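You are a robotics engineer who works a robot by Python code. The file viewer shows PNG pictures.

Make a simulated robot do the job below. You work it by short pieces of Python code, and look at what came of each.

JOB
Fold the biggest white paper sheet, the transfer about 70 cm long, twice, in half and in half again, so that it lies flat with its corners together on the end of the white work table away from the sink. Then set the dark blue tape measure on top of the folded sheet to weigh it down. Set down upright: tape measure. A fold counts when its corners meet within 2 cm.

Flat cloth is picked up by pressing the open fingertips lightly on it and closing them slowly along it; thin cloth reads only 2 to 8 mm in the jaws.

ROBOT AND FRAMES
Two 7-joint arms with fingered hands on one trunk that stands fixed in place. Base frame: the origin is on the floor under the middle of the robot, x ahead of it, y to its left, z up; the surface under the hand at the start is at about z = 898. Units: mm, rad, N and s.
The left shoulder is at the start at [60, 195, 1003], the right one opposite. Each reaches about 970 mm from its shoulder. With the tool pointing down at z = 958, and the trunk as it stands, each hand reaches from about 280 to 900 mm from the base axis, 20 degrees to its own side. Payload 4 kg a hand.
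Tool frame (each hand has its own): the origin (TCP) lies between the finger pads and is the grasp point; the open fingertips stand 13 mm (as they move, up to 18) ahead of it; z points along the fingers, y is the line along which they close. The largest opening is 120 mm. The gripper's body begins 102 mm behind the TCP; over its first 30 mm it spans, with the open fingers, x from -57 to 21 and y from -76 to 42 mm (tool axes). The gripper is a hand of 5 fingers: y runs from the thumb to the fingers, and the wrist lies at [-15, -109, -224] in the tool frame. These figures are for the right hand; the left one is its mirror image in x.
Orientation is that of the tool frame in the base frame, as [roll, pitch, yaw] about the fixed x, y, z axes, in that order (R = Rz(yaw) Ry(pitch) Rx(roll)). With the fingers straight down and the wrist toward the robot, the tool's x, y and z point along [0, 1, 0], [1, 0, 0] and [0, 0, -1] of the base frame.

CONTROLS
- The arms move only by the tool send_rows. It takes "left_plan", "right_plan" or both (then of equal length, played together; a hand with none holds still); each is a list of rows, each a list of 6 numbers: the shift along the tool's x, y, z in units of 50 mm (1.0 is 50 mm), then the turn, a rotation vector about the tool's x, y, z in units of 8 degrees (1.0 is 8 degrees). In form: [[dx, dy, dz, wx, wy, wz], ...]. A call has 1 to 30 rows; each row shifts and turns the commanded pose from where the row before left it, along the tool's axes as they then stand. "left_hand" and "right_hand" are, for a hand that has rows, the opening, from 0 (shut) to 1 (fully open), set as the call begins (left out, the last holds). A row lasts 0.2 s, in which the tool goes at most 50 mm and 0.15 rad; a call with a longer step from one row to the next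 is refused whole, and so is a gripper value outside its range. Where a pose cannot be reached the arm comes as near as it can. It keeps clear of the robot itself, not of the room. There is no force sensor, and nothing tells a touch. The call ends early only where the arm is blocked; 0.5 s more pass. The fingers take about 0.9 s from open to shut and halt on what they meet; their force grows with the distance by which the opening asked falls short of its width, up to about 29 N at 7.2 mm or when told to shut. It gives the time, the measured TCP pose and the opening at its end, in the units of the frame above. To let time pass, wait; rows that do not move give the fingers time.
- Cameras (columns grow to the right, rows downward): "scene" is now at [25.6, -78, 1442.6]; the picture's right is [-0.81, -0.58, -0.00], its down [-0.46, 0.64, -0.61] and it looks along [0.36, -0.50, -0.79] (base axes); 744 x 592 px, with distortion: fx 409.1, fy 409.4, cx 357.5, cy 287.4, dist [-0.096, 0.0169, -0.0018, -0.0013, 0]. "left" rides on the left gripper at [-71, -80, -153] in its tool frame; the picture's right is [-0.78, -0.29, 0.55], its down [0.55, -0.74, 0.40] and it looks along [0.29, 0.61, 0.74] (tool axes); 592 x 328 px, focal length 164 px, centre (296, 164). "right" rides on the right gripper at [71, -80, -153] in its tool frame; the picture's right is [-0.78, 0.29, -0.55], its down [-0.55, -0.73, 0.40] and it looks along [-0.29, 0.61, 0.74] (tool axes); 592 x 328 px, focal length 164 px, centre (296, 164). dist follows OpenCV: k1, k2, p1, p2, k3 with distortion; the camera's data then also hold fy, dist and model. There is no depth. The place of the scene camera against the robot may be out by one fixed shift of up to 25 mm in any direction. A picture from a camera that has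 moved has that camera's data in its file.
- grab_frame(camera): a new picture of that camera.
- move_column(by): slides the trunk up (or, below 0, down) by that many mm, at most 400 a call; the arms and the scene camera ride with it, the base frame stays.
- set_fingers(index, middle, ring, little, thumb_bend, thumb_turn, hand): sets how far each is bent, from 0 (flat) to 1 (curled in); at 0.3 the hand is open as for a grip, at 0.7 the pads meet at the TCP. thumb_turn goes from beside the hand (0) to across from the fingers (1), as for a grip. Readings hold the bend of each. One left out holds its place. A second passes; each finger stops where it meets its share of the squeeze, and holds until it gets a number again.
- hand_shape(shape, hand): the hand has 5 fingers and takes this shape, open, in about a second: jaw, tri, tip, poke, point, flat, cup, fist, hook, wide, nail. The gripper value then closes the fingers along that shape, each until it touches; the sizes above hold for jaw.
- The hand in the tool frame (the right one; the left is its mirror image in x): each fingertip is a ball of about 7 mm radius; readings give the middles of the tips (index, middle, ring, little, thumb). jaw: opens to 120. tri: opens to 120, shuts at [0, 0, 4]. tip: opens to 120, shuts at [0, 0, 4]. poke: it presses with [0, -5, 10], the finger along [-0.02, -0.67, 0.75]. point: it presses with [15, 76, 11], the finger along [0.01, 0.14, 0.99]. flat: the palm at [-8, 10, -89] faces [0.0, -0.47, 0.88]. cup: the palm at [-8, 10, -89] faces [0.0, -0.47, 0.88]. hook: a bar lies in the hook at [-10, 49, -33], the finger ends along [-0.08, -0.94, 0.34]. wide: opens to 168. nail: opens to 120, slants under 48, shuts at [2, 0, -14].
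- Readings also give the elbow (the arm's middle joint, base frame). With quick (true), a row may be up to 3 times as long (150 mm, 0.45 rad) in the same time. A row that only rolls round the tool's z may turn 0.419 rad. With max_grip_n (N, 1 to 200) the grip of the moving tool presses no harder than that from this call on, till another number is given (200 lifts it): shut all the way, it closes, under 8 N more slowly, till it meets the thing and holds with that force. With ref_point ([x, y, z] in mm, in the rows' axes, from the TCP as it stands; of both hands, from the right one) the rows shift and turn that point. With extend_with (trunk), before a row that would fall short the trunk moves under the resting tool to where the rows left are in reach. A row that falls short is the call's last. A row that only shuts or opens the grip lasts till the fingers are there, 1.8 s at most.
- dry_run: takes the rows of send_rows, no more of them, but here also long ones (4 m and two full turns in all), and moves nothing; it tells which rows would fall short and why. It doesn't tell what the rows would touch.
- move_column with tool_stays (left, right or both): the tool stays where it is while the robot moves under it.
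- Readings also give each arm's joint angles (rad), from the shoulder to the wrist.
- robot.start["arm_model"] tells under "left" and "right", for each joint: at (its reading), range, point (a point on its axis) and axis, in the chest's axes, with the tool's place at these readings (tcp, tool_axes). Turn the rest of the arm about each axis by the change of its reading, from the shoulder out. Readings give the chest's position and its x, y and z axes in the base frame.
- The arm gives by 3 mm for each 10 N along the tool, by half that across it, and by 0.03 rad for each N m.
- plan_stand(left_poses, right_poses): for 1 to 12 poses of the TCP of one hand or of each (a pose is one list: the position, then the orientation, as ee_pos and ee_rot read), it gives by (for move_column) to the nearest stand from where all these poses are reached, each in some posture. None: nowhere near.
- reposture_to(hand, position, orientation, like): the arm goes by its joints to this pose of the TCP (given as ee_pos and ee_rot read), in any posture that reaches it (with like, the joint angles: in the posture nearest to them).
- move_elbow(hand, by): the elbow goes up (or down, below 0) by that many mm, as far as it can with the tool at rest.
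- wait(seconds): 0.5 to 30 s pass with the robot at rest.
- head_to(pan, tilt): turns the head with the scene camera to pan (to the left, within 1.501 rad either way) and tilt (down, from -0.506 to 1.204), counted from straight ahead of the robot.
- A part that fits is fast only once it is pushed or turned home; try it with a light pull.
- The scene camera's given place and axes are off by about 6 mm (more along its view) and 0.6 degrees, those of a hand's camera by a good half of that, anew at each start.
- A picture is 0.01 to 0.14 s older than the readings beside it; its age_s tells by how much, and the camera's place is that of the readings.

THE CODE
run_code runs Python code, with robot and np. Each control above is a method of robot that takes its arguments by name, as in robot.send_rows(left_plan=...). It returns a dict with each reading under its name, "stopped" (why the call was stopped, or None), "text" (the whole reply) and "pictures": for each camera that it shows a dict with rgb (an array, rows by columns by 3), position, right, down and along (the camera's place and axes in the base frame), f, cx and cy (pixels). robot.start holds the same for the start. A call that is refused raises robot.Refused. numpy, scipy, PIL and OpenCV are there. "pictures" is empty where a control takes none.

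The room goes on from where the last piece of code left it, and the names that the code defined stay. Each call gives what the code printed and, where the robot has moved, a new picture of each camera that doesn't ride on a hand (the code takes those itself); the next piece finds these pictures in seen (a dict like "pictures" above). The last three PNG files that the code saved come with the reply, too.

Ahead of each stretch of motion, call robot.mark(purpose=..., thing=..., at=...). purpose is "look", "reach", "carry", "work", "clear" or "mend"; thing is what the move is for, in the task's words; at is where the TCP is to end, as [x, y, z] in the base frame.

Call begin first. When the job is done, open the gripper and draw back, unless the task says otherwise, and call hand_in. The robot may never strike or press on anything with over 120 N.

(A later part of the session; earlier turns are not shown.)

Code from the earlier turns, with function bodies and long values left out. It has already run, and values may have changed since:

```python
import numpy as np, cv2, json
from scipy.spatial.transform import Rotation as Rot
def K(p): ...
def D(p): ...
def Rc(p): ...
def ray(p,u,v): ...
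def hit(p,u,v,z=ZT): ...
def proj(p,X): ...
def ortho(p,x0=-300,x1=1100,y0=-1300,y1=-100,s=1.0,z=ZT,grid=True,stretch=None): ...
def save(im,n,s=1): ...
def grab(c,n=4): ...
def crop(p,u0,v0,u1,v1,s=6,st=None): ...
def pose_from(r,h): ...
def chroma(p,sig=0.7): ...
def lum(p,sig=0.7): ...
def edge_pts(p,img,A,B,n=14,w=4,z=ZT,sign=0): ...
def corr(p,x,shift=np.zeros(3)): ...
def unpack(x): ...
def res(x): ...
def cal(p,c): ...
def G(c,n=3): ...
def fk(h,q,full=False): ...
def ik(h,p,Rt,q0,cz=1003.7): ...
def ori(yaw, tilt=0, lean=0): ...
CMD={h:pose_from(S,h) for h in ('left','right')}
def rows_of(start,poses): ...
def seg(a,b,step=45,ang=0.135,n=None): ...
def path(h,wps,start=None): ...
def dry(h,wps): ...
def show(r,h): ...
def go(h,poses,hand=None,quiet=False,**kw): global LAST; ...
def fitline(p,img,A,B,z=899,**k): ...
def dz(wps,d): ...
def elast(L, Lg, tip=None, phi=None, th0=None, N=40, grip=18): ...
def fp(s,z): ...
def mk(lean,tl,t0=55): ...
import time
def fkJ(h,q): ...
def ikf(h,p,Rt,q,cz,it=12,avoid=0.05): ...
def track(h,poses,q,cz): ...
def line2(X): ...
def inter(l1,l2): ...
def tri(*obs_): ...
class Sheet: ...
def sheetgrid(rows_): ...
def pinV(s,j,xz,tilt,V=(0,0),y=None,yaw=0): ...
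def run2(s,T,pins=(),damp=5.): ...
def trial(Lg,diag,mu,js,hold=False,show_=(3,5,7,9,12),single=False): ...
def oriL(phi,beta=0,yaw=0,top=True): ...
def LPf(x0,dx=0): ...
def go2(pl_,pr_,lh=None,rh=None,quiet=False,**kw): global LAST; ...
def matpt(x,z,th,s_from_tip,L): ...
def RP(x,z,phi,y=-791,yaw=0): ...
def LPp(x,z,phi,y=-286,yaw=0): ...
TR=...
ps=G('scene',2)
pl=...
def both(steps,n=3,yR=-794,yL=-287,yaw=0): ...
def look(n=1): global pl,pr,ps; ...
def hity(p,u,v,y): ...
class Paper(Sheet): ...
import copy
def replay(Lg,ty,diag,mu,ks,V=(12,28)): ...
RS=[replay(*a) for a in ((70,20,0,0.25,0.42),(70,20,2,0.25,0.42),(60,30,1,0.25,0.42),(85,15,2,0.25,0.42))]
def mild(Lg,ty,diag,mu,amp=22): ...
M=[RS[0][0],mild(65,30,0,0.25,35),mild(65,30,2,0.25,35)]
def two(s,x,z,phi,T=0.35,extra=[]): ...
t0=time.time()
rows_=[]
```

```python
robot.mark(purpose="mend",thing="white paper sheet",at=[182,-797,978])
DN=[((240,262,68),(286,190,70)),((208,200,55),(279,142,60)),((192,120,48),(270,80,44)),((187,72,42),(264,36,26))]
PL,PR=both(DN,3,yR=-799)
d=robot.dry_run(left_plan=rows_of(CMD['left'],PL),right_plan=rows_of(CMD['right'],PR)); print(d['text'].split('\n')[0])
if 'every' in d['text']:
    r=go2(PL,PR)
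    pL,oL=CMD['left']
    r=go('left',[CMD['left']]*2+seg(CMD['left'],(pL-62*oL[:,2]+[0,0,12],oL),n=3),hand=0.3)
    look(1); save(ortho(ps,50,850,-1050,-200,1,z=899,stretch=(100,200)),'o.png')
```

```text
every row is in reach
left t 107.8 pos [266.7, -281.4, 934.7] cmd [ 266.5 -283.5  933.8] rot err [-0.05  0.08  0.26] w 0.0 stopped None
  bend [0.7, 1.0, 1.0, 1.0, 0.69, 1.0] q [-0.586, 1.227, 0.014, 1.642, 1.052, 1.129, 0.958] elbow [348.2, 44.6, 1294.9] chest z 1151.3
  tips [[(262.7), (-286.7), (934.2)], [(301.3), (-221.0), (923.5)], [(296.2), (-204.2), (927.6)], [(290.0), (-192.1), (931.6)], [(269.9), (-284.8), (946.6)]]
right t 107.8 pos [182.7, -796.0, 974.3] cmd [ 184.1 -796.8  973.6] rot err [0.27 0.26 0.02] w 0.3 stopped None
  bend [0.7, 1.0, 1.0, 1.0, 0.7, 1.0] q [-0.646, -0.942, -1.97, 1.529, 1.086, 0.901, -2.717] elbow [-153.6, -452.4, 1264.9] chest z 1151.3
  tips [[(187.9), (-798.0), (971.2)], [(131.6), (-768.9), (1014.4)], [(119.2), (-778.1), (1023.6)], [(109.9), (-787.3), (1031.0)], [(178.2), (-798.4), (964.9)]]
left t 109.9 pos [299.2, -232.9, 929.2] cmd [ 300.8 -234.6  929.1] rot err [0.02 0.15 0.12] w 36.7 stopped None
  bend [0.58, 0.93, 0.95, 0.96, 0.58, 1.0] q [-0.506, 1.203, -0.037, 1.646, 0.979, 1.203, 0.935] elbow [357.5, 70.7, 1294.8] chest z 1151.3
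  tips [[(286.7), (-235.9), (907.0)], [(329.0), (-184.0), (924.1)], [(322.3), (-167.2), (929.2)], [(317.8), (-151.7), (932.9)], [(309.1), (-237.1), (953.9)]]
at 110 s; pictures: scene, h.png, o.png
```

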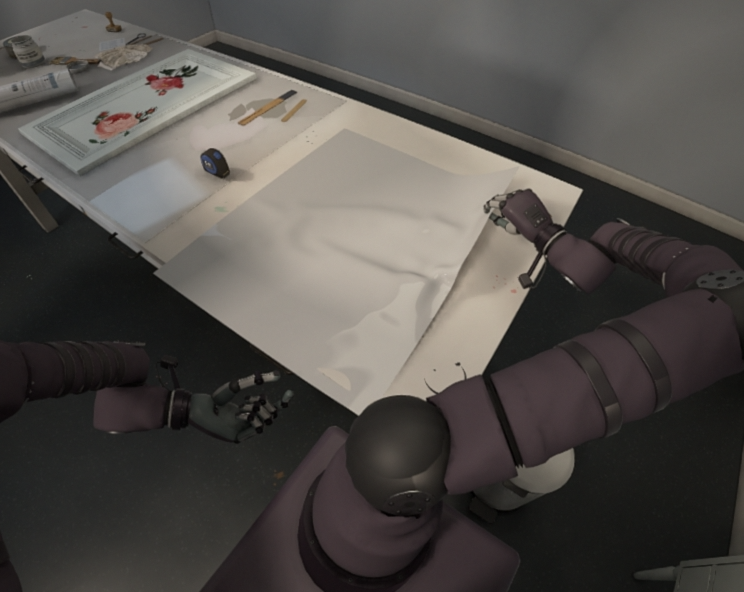

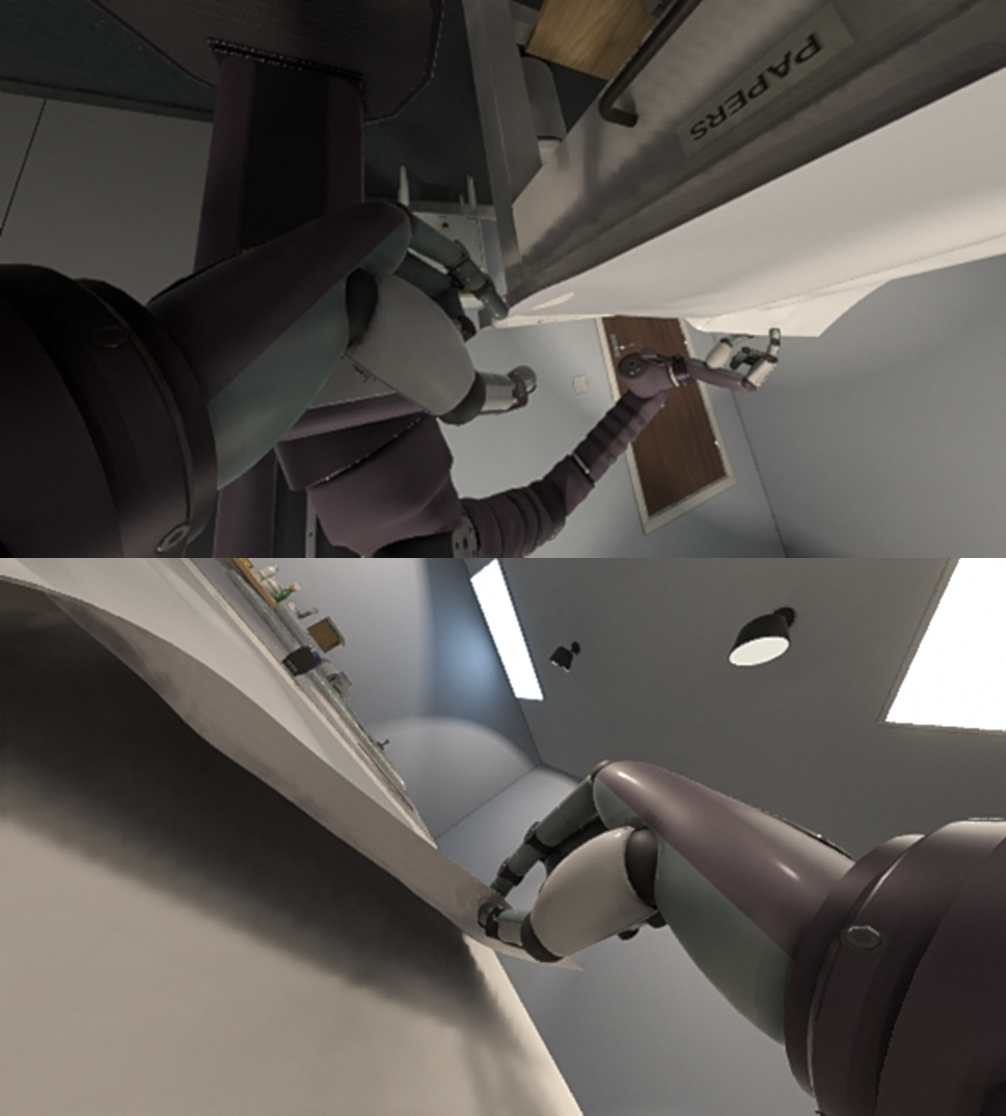

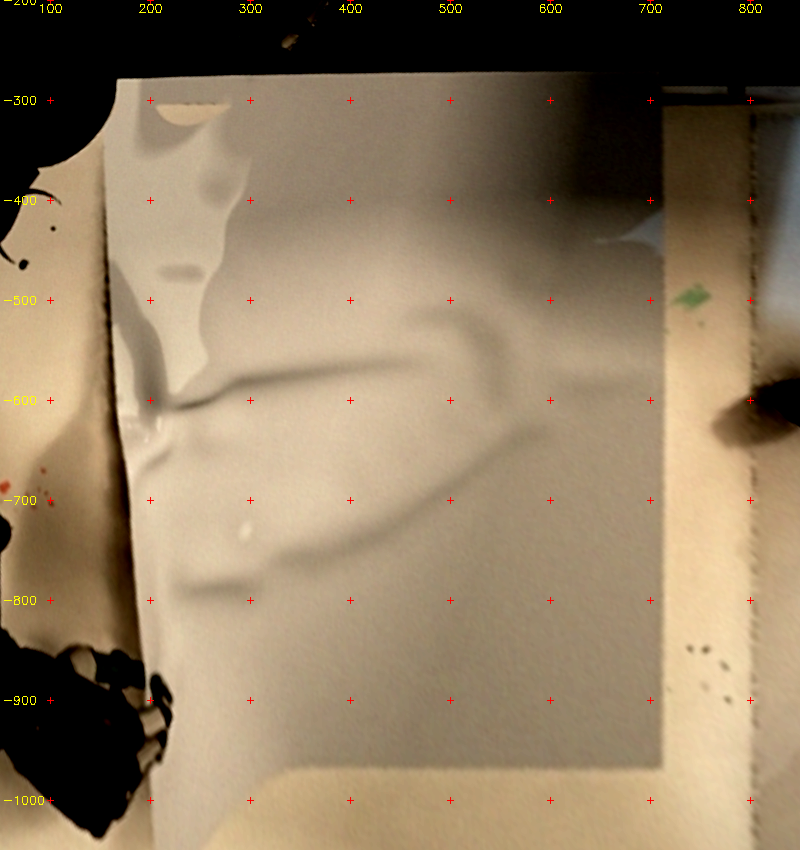

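```python
oP=ori(-90,1.4); o0=CMD['left'][1]; rv=Rot.from_matrix(o0.T@oP).as_rotvec(); print(np.degrees(rv),np.degrees(np.linalg.norm(rv)))
oi=lambda t:o0@Rot.from_rotvec(rv*t).as_matrix()
WL=[((340,-200,955),oi(0.15)),((410,-235,1015),oi(0.5)),((390,-380,1010),oi(0.85)),((345,-500,985),oP)]
PL=path('left',WL)
print('min tip z over sheet',min([(p_+o_@t)[2] for p_,o_ in PL for t in ([0,67,5],[0,-67,2],[-71,-80,-153]) if (p_+o_@t)[1]<-250]))
PR=seg(CMD['right'],RP(50,62,42,y=-799,yaw=-4),n=14)
d=robot.dry_run(left_plan=rows_of(CMD['left'],PL[:30])); print(d['text'].split('\n')[0],len(PL))
if 'every' in d['text']:
    robot.mark(purpose="reach",thing="white paper sheet",at=[330,-540,907])
    r=go2(PL,PR,lh=1.0)
    look(2); save(np.hstack([ortho(q,-50,700,-1050,-200,1,z=899,stretch=st) for q,st in ((ps,(100,200)),(pl,(120,240)))]),'o.png')
```

```text
[-64.7748 120.0099 104.8939] 172.0490529093142
min tip z over sheet 940.6919185427038
every row is in reach 24
left t 116.0 pos [346.1, -499.7, 985.4] cmd [ 345. -500.  985.] rot err [-0.01 -0.04 -0.57] w 112.7 stopped None
  bend [0.3, 0.93, 0.95, 0.96, 0.34, 0.97] q [-1.122, 1.269, 0.115, 1.037, 0.035, 0.543, -0.45] elbow [208.2, -76.9, 1323.6] chest z 1153.2
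  tips [[(346.6), (-566.9), (982.5)], [(353.5), (-489.7), (1041.6)], [(370.2), (-487.7), (1049.6)], [(384.3), (-485.9), (1058.3)], [(345.6), (-433.6), (982.3)]]
right t 116.0 pos [46.5, -796.9, 964.6] cmd [  47.3 -796.6  963.6] rot err [0.22 0.36 0.17] w 0.3 stopped None
  bend [0.7, 1.0, 1.0, 1.0, 0.7, 1.0] q [-0.492, -0.995, -2.025, 1.417, 0.993, 1.084, -2.627] elbow [-191.5, -419.7, 1262.0] chest z 1153.2
  tips [[(51.6), (-799.3), (961.5)], [(-2.7), (-766.4), (1004.7)], [(-15.7), (-774.7), (1013.8)], [(-25.6), (-783.3), (1021.2)], [(41.9), (-798.9), (955.2)]]
at 116 s; pictures: scene, h.png, o.png
```

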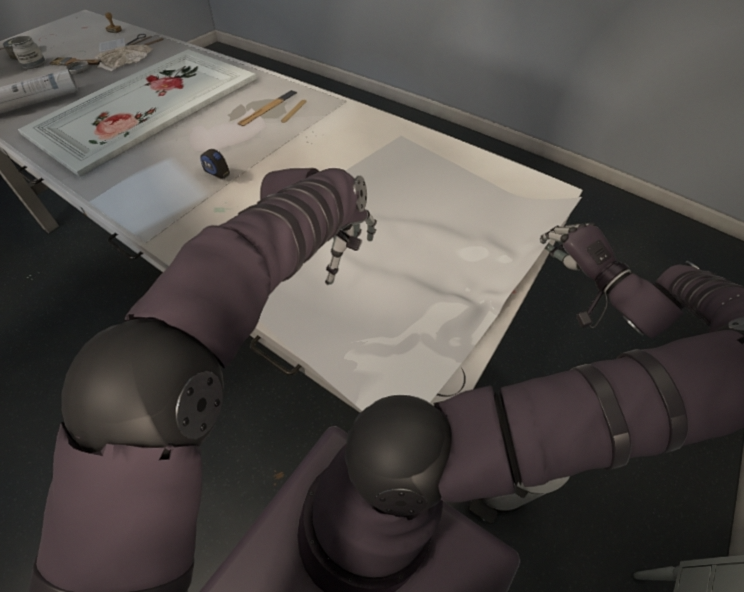

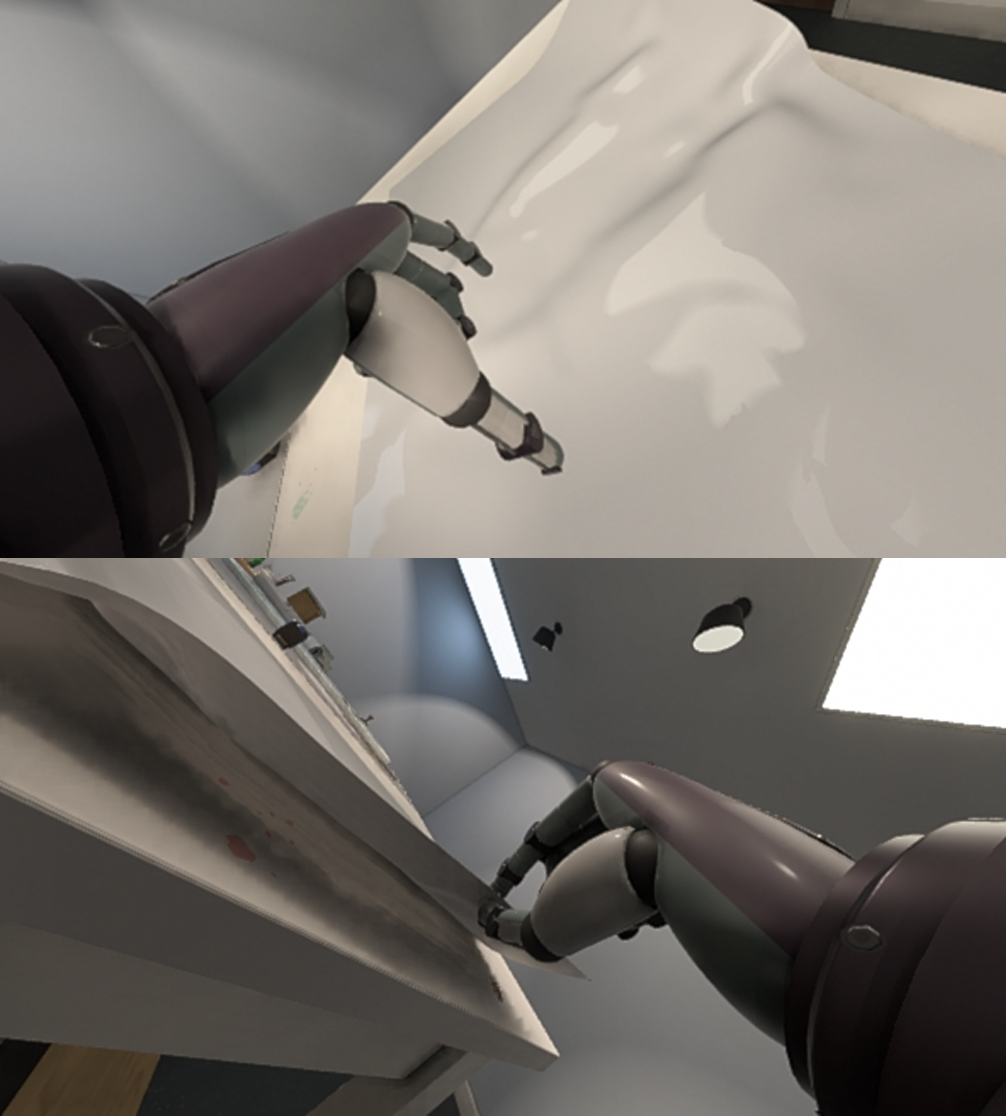

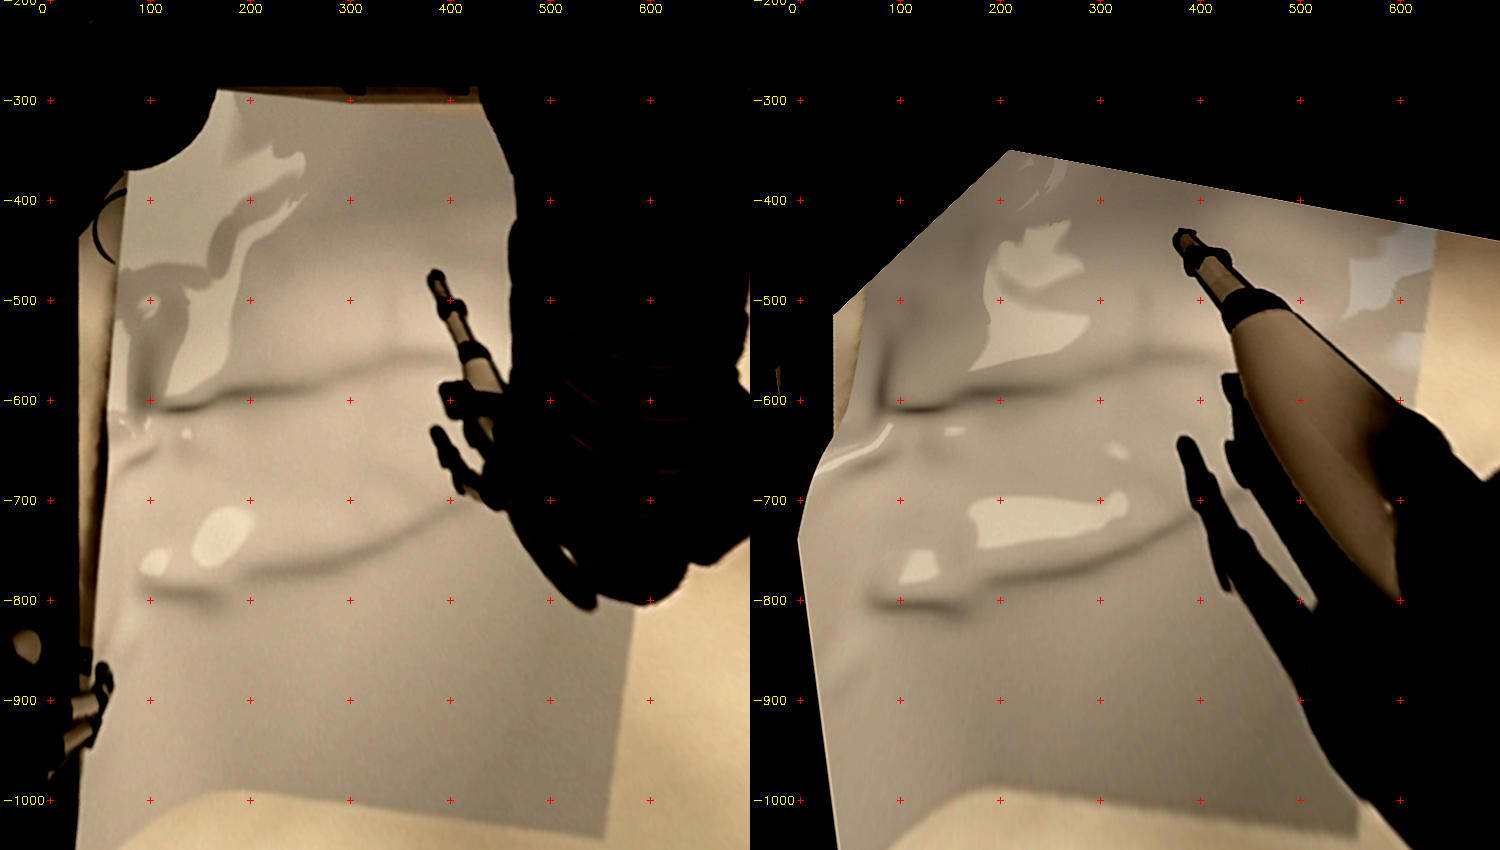

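```python
oa=ori(-97.6,0.3); ob=ori(-90,0.3)
WL=[((356,-530,935),oa),((356,-530,915),oa,12),((356,-530,907),oa,4),((322.7,-495.5,907),ob,8)]
d=robot.dry_run(left_plan=rows_of(CMD['left'],[w[:2] for w in WL]+[((323,-566,925),ob),((323,-566,907),ob)])); print(d['text'])
if 'every' in d['text']:
    r=go('left',path('left',WL[:3]))
    robot.mark(purpose="work",thing="white paper sheet",at=[323,-496,907])
    PL=seg(CMD['left'],WL[3][:2],n=6); PR=seg(CMD['right'],RP(57,60,42,y=-803,yaw=0),n=6)
    PL+=seg(PL[-1],((323,-505,928),ob),n=2)
    r=go2(PL,PR)
    look(2); save(np.hstack([ortho(q,-50,700,-1050,-200,1,z=899,stretch=st) for q,st in ((ps,(100,200)),(pl,(120,240)))]),'o.png')
```

```text
every row is in reach
left fingertips at the last pose, as now bent (base frame): [[324.0, -632.0, 904.0], [332.0, -557.0, 964.0], [348.0, -555.0, 973.0], [362.0, -553.0, 981.0], [324.0, -498.0, 906.0]]
left t 119.7 pos [357.3, -530.6, 908.8] cmd [ 356. -530.  907.] rot err [-0.02  0.23 -0.32] w 112.7 stopped None
  bend [0.3, 0.93, 0.95, 0.96, 0.34, 0.97] q [-1.058, 1.555, 0.255, 0.689, -0.061, 0.672, -0.609] elbow [224.2, -108.3, 1232.5] chest z 1153.3
  tips [[(348.6), (-597.2), (904.6)], [(365.5), (-522.8), (965.2)], [(382.4), (-523.2), (973.3)], [(396.5), (-523.5), (982.1)], [(365.9), (-465.0), (906.9)]]
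left t 121.8 pos [323.2, -503.7, 929.2] cmd [ 323. -505.  928.] rot err [ 0.21  0.   -0.17] w 115.2 stopped None
  bend [0.3, 0.93, 0.95, 0.96, 0.25, 0.97] q [-1.152, 1.342, 0.103, 1.066, 0.037, 0.457, -0.436] elbow [198.7, -95.3, 1306.1] chest z 1154.5
  tips [[(323.2), (-569.7), (925.6)], [(330.6), (-495.1), (985.6)], [(347.4), (-493.3), (993.7)], [(361.5), (-491.9), (1002.4)], [(322.5), (-436.6), (928.7)]]
right t 121.8 pos [53.5, -800.5, 962.3] cmd [  54.1 -800.8  961.6] rot err [0.37 0.22 0.42] w 0.3 stopped None
  bend [0.7, 1.0, 1.0, 1.0, 0.7, 1.0] q [-0.55, -1.002, -2.054, 1.346, 0.951, 1.143, -2.581] elbow [-184.7, -432.0, 1254.3] chest z 1154.5
  tips [[(58.7), (-802.5), (959.2)], [(2.5), (-773.3), (1002.4)], [(-10.0), (-782.5), (1011.6)], [(-19.3), (-791.7), (1018.9)], [(49.0), (-802.8), (952.9)]]
at 122 s; pictures: scene, h.png, o.png
```

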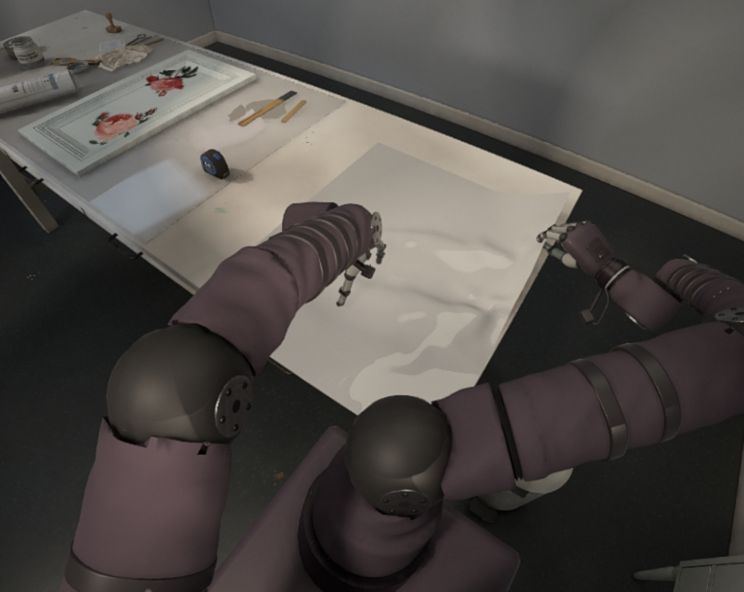

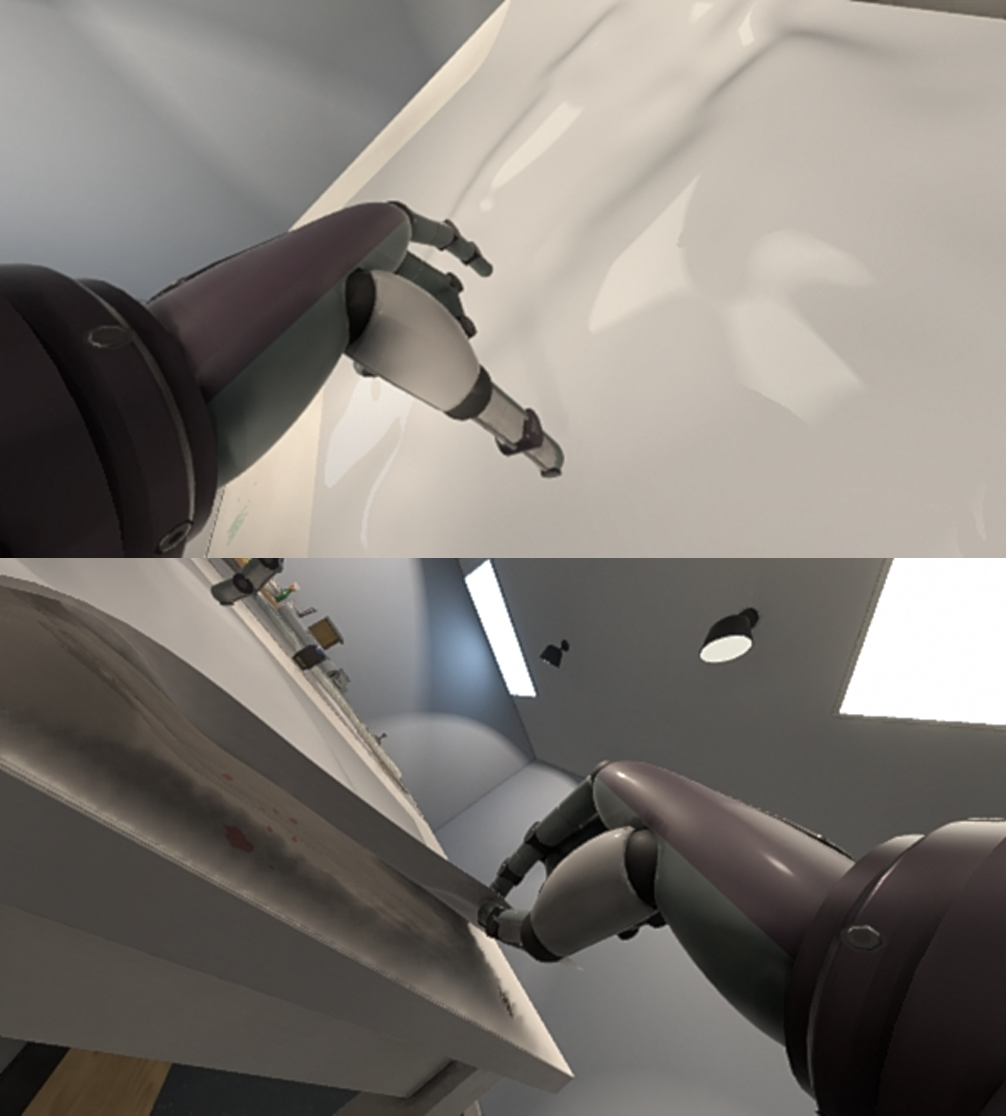

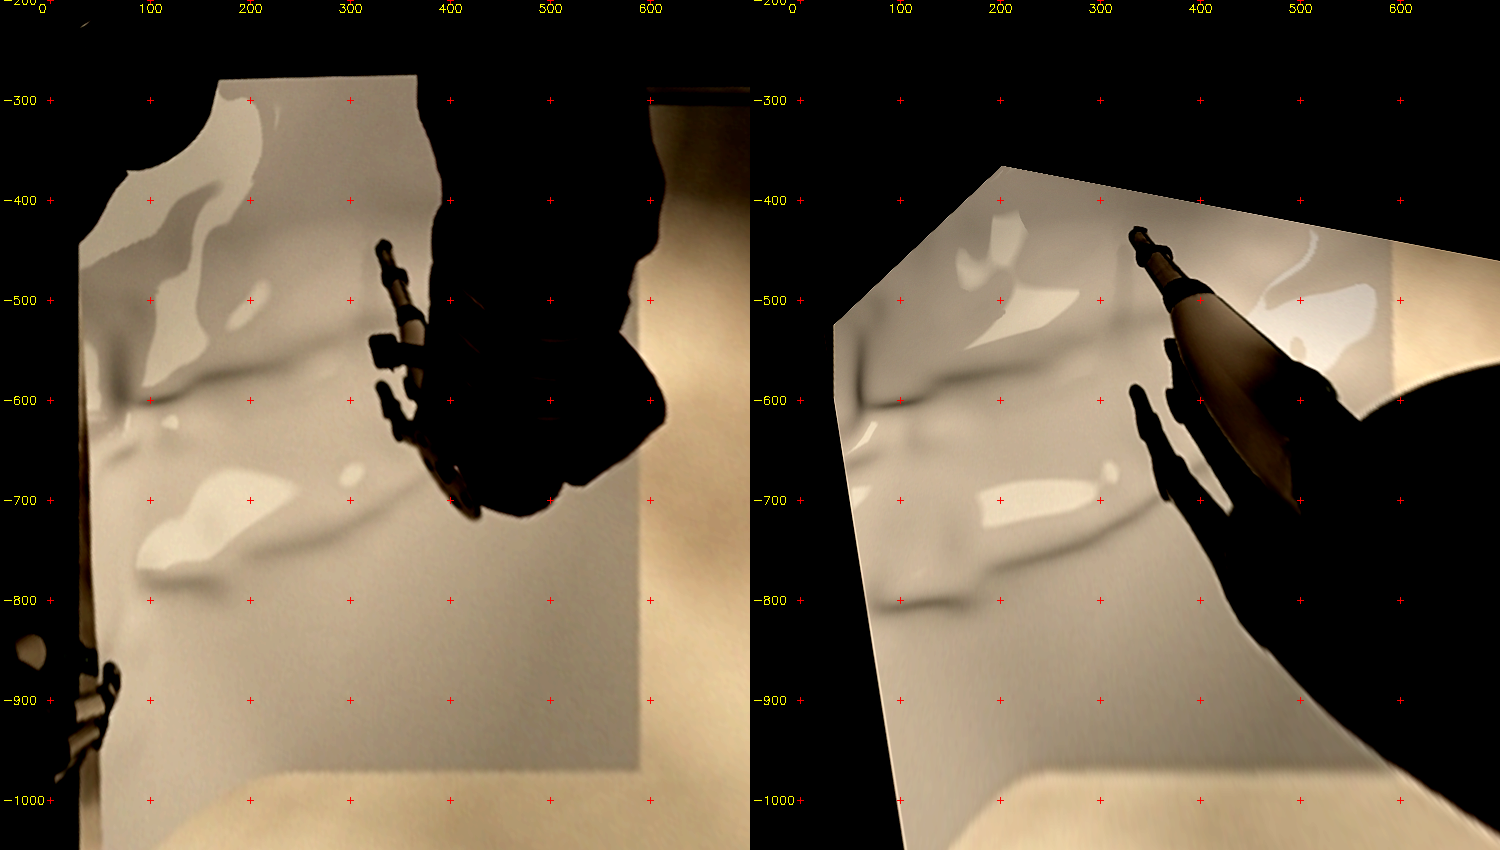

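```python
robot.mark(purpose="work",thing="white paper sheet",at=[325,-566,907])
r=go('left',path('left',[((325,-560,932),ob,30),((325,-566,916),ob,12),((325,-566,906.5),ob,5)]),quiet=True)
XC=307.5
def arc(a,phi,rad=258,y=-803): return RP(XC-rad*np.cos(np.radians(a)),rad*np.sin(np.radians(a)),phi,y=y)
robot.mark(purpose="work",thing="white paper sheet",at=[480,-803,1050])
r=go('right',path('right',[(*arc(25,48),25),(*arc(40,58),25),(*arc(55,70),25)]))
show(r,'left')
look(1); save(crop(ps,200,60,640,440,2.5,(70,210)),'s.png')
```

```text
right t 126.5 pos [159.2, -802.4, 1110.9] cmd [ 158.2 -800.8 1114. ] rot err [0.03 0.12 0.32] w 0.3 stopped None
  bend [0.7, 1.0, 1.0, 1.0, 0.7, 1.0] q [-0.48, -0.298, -1.932, 1.548, 0.988, 0.867, -2.309] elbow [-30.6, -388.9, 1435.6] chest z 1153.0
  tips [[(164.5), (-805.1), (1107.1)], [(132.6), (-775.1), (1170.1)], [(125.9), (-784.2), (1184.0)], [(121.1), (-793.5), (1194.9)], [(150.8), (-804.8), (1104.6)]]
left t 126.5 pos [326.7, -566.6, 908.4] cmd [ 325.  -566.   906.5] rot err [-0.31  0.06 -0.23] w 113.9 stopped None
  bend [0.3, 0.93, 0.95, 0.96, 0.1, 0.97] q [-1.182, 1.651, 0.18, 0.527, -0.087, 0.681, -0.367] elbow [186.3, -135.1, 1201.6] chest z 1153.0
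  tips [[(327.7), (-632.9), (904.5)], [(334.0), (-557.5), (964.7)], [(350.8), (-555.6), (972.8)], [(364.9), (-554.1), (981.5)], [(327.6), (-496.1), (908.6)]]
at 127 s; pictures: scene, h.png, s.png
```

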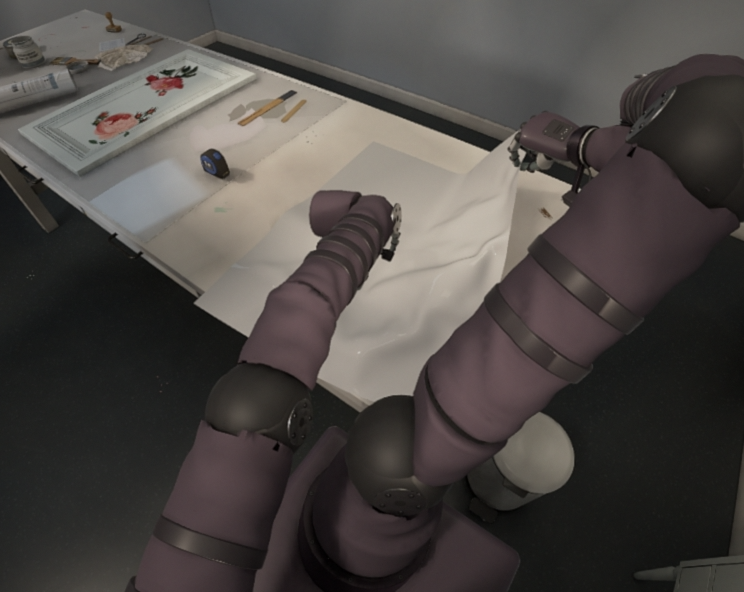

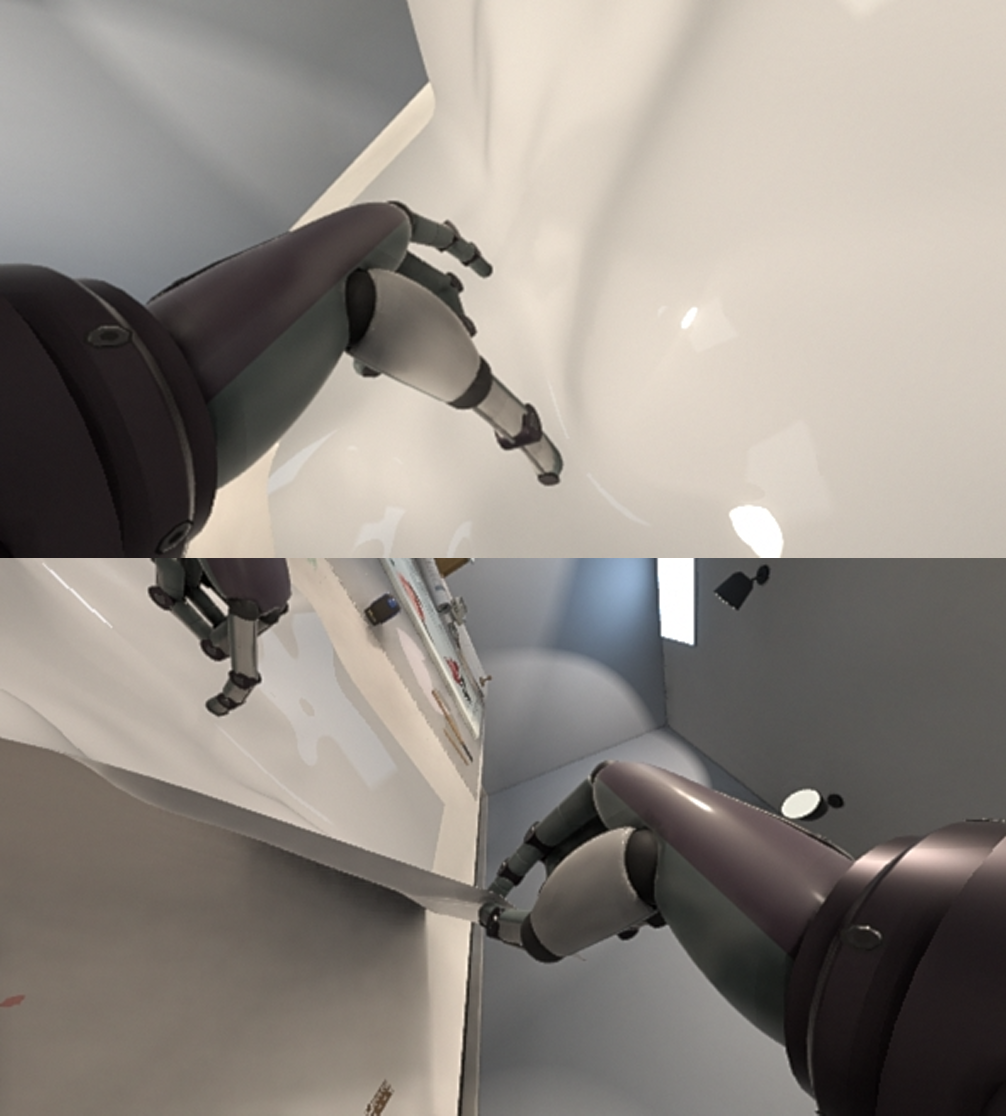

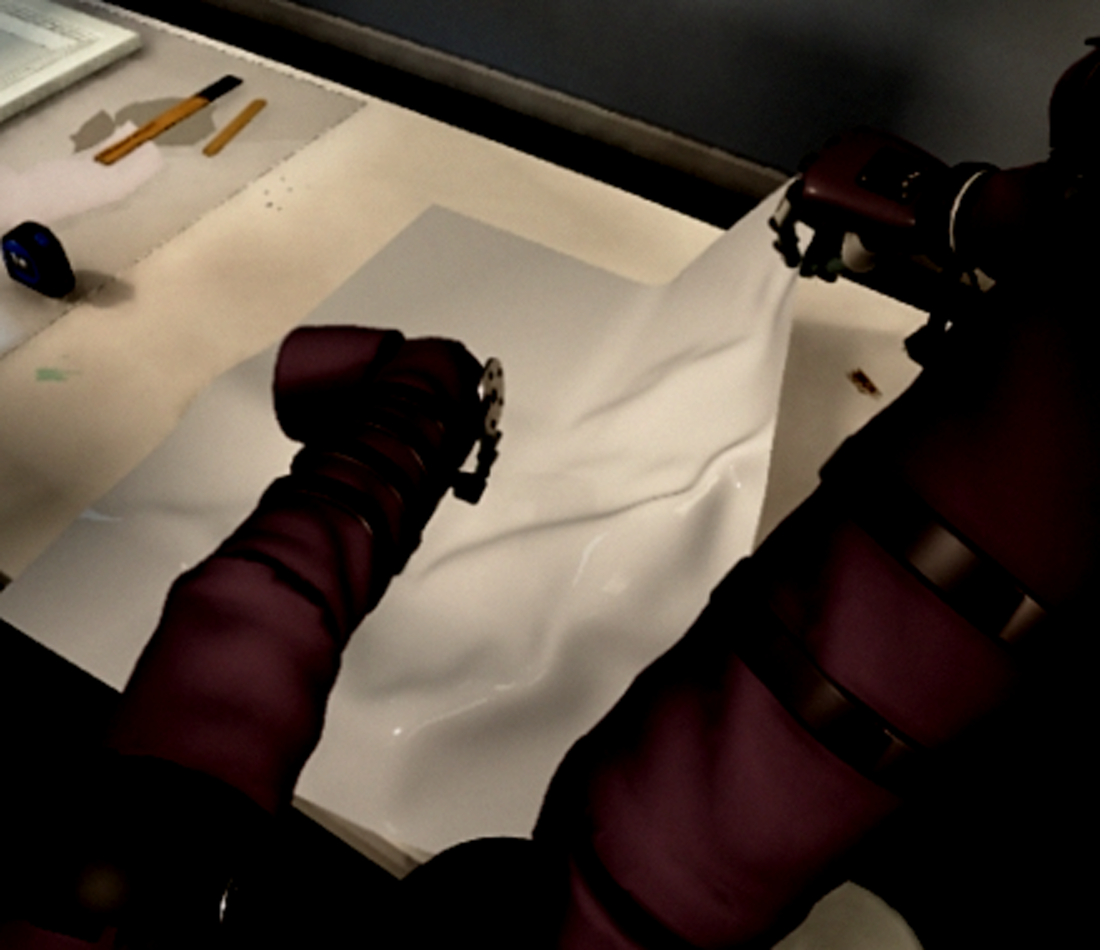

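```python
robot.mark(purpose="look",thing="white paper sheet",at=CMD['right'][0].round().tolist())
r=robot.move_elbow(hand='right',by=-110); LAST=r; show(r,'right')
look(2); save(crop(ps,200,60,640,440,2.5,(70,210)),'s.png')
```

```text
right t 128.7 pos [158.3, -800.1, 1111.2] cmd [ 158.2 -800.8 1114. ] rot err [0.03 0.27 0.27] w 0.3 stopped None
  bend [0.7, 1.0, 1.0, 1.0, 0.7, 1.0] q [-0.323, -0.894, -1.192, 1.775, -0.281, 0.513, -1.435] elbow [-179.6, -384.6, 1328.6] chest z 1152.7
  tips [[(163.6), (-802.8), (1107.4)], [(131.7), (-773.0), (1170.5)], [(125.0), (-782.2), (1184.4)], [(120.2), (-791.4), (1195.2)], [(149.9), (-802.5), (1104.9)]]
at 129 s; pictures: scene, h.png, s.png
```

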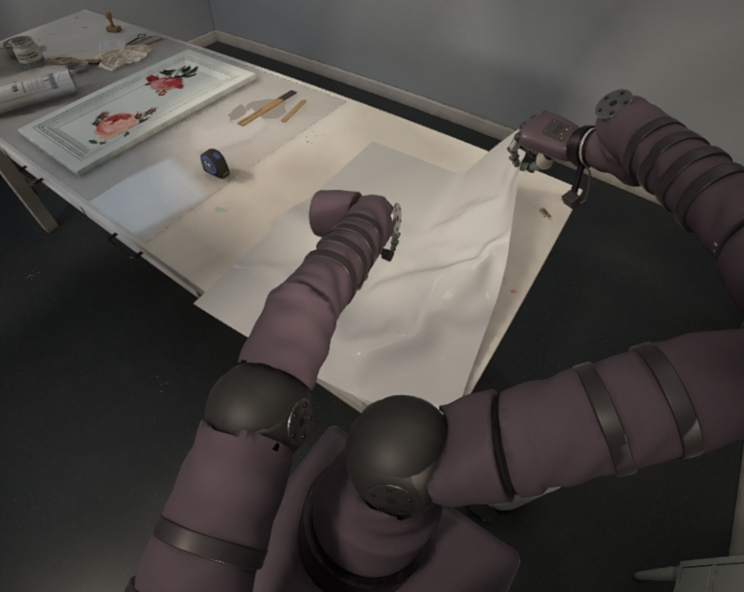

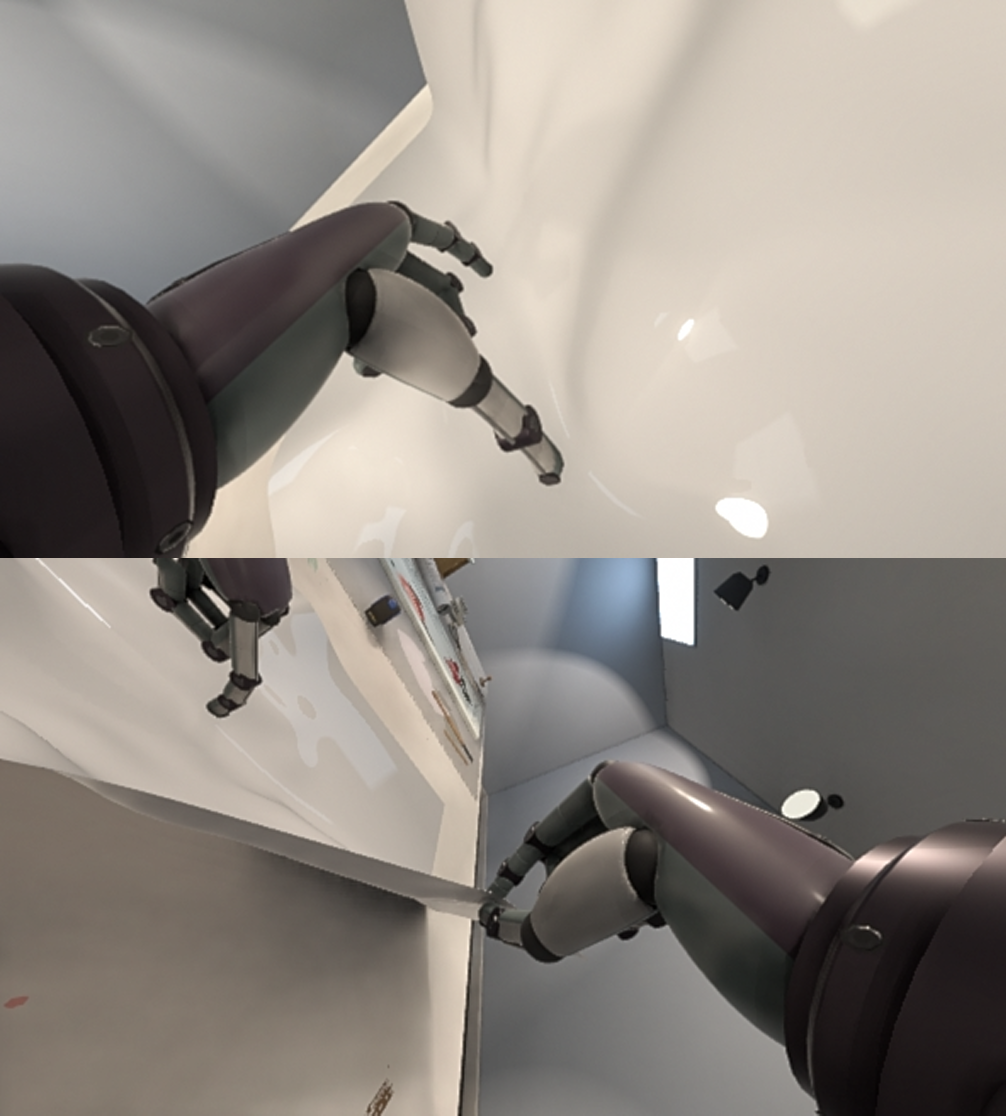

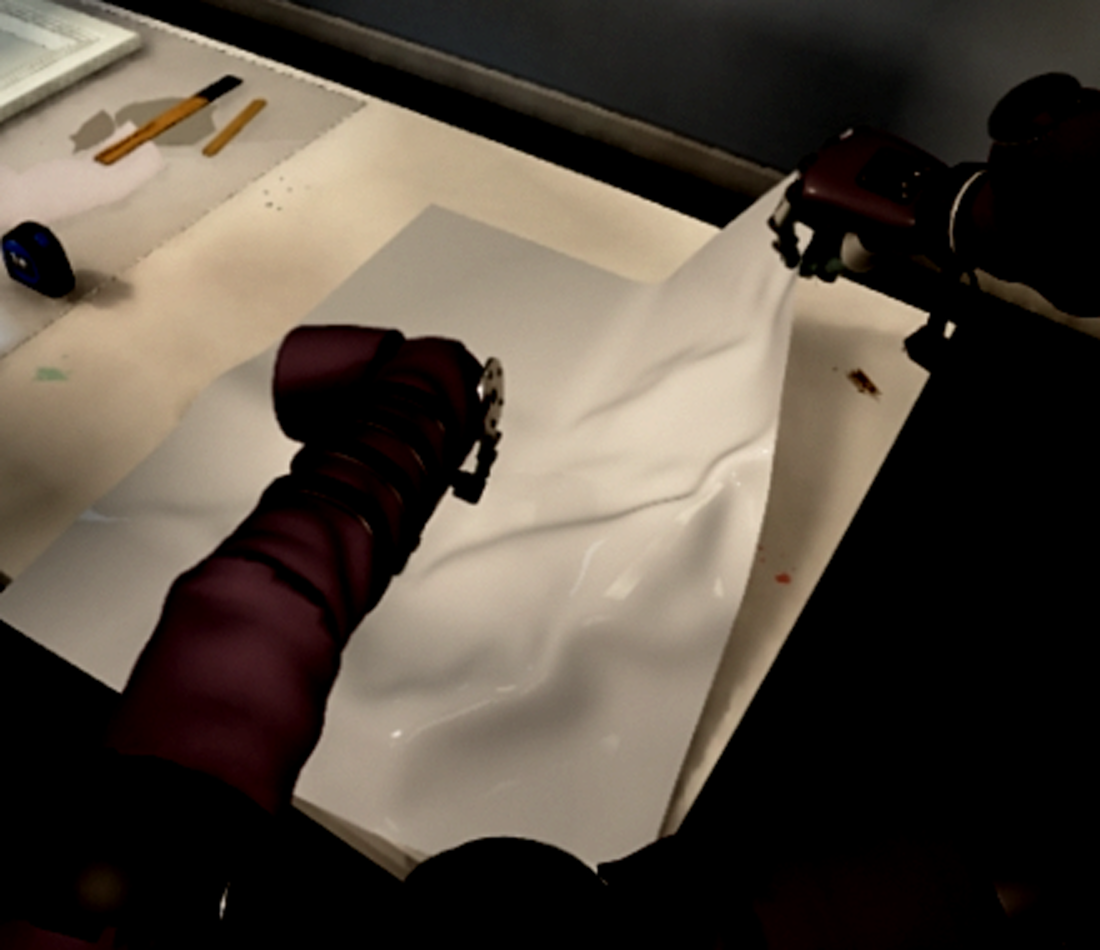

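```python
robot.mark(purpose="work",thing="white paper sheet",at=[262,-803,1155])
r=go('right',path('right',[(*arc(68,78,257),22),(*arc(80,86,256),22)]))
look(1); save(crop(ps,200,60,640,440,2.5,(70,210)),'s.png')
```

```text
right t 130.6 pos [261.2, -801.2, 1153.4] cmd [ 262.8 -800.8 1155. ] rot err [ 0.19  0.19 -0.06] w 0.3 stopped None
  bend [0.7, 1.0, 1.0, 1.0, 0.7, 1.0] q [-0.48, -0.433, -1.306, 1.674, -0.305, 0.513, -1.178] elbow [-47.9, -396.5, 1426.1] chest z 1152.6
  tips [[(265.2), (-803.9), (1148.3)], [(252.2), (-774.0), (1217.7)], [(249.7), (-783.2), (1233.0)], [(248.2), (-792.4), (1244.7)], [(252.5), (-803.1), (1149.7)]]
at 131 s; pictures: scene, h.png, s.png
```

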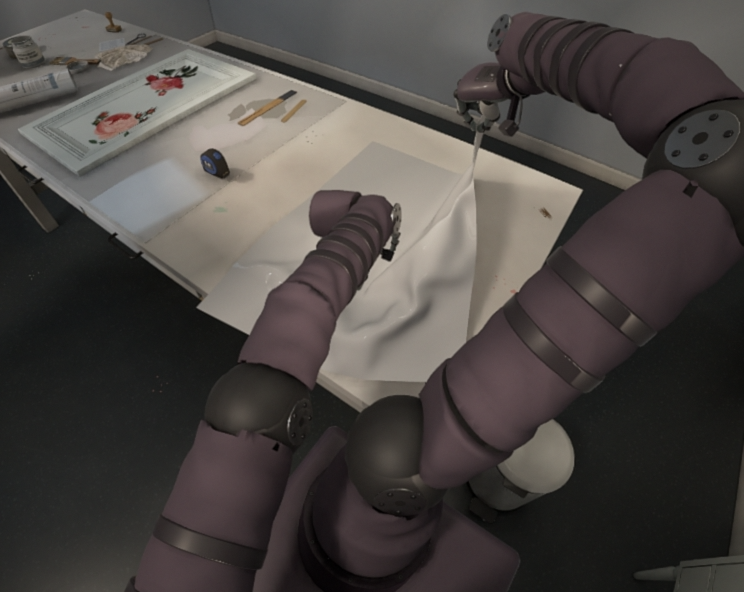

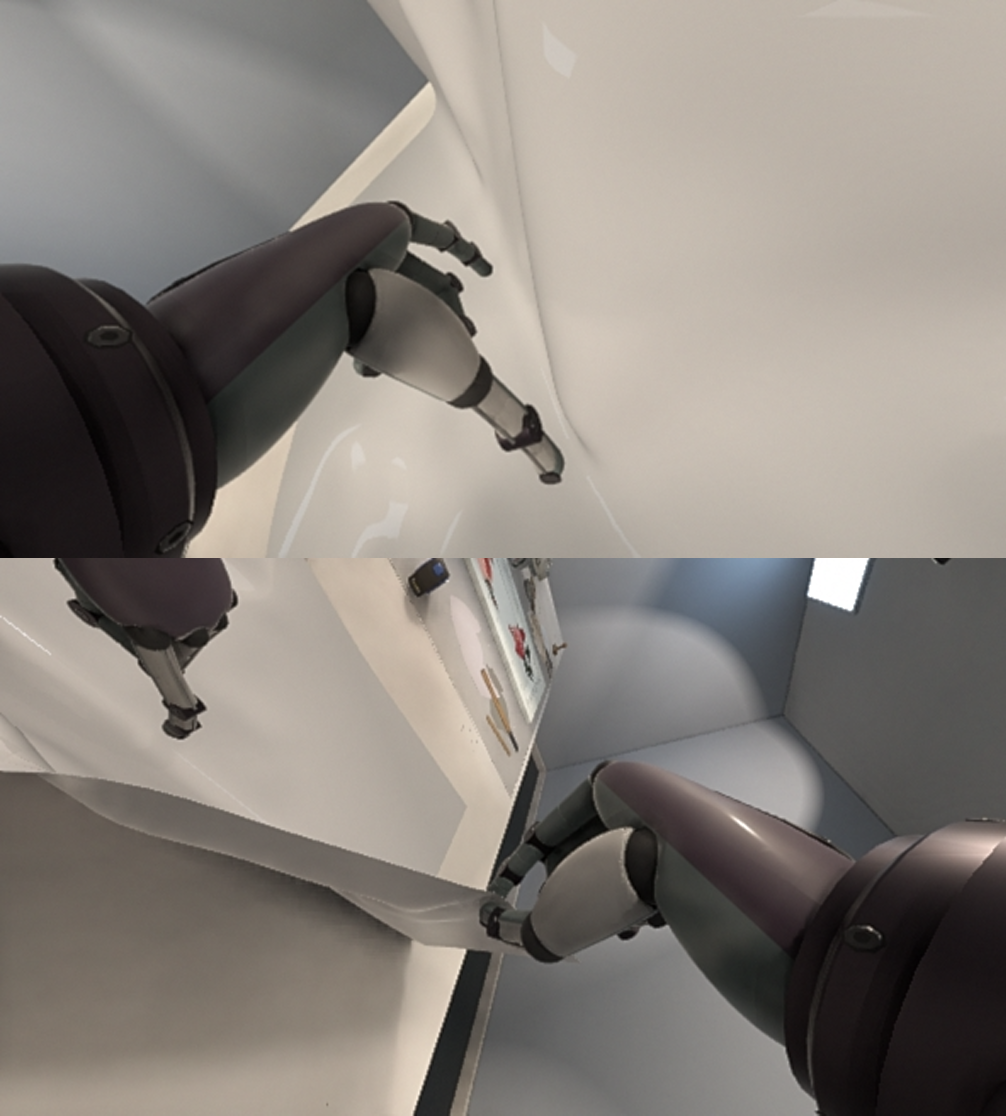

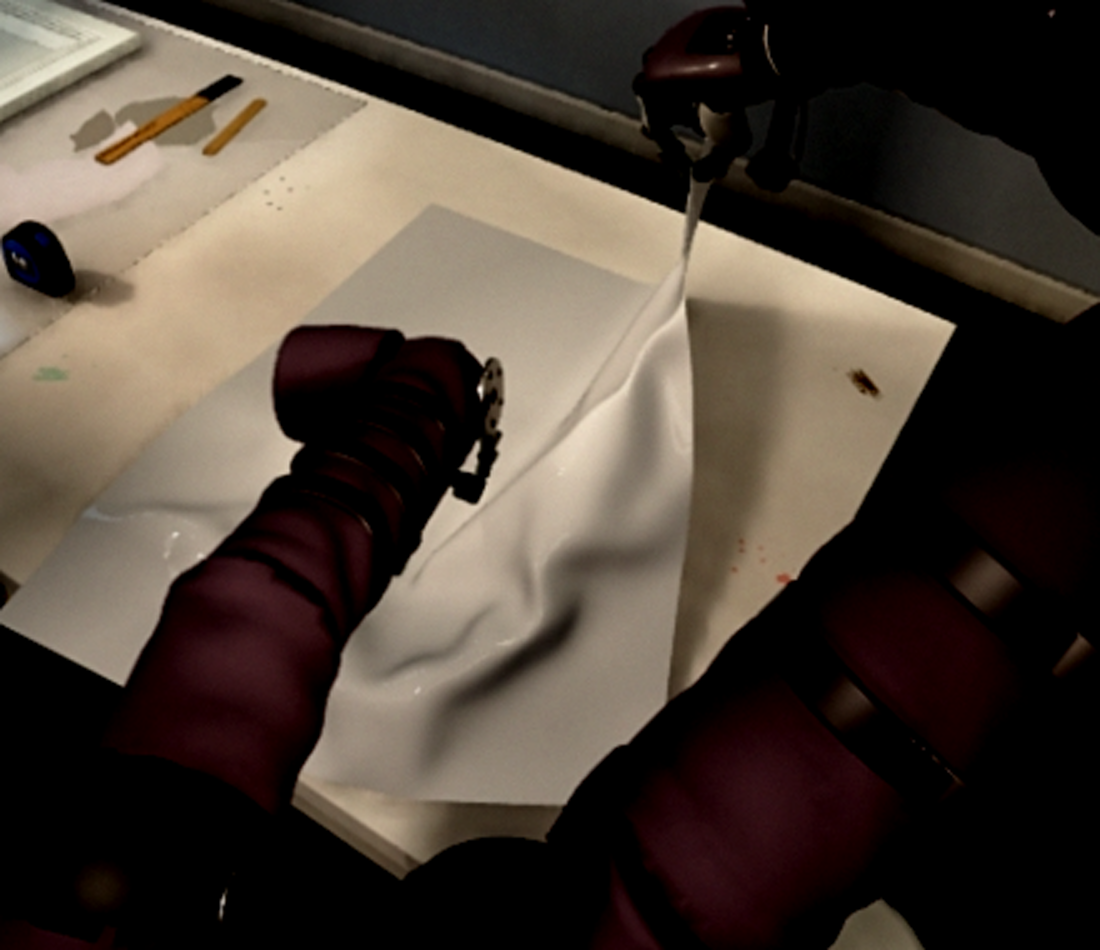

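```python
look(3)
save(crop(ps,290,230,510,430,5,(70,210)),'s.png')
Pp=np.array([259,-803.5,1149]); Cn=np.array([305,-283,899.])
for nm,uv,dc,dp in [('A',(464,383),281,530),('u100',(415,381),181,np.hypot(512,83)),('u190',(367,380),91,np.hypot(512,173))]:
    print(nm)
    for z in (899,930,960,990,1020,1050):
        X=hit(ps,*uv,z); print('  ',X.round(),round(np.linalg.norm(X-Cn)),dc,round(np.linalg.norm(X-Pp)),round(dp))
```

```text
A
   [  45. -437.  899.] 302 281 492 530
   [  45. -421.  930.] 296 281 490 530
   [  44. -405.  960.] 295 281 491 530
   [  43. -389.  990.] 297 281 493 530
   [  43. -373. 1020.] 303 281 499 530
   [  42. -357. 1050.] 312 281 506 530
u100
   [ 120. -389.  899.] 213 181 503 519
   [ 116. -375.  930.] 213 181 502 519
   [ 112. -361.  960.] 217 181 503 519
   [ 108. -348.  990.] 226 181 506 519
   [ 104. -334. 1020.] 240 181 511 519
   [ 100. -320. 1050.] 257 181 518 519
u190
   [ 192. -341.  899.] 127 91 530 540
   [ 184. -329.  930.] 133 91 528 540
   [ 177. -317.  960.] 146 91 528 540
   [ 170. -305.  990.] 164 91 530 540
   [ 163. -294. 1020.] 187 91 535 540
   [ 156. -282. 1050.] 212 91 541 540
at 133 s; pictures: h.png, s.png
```

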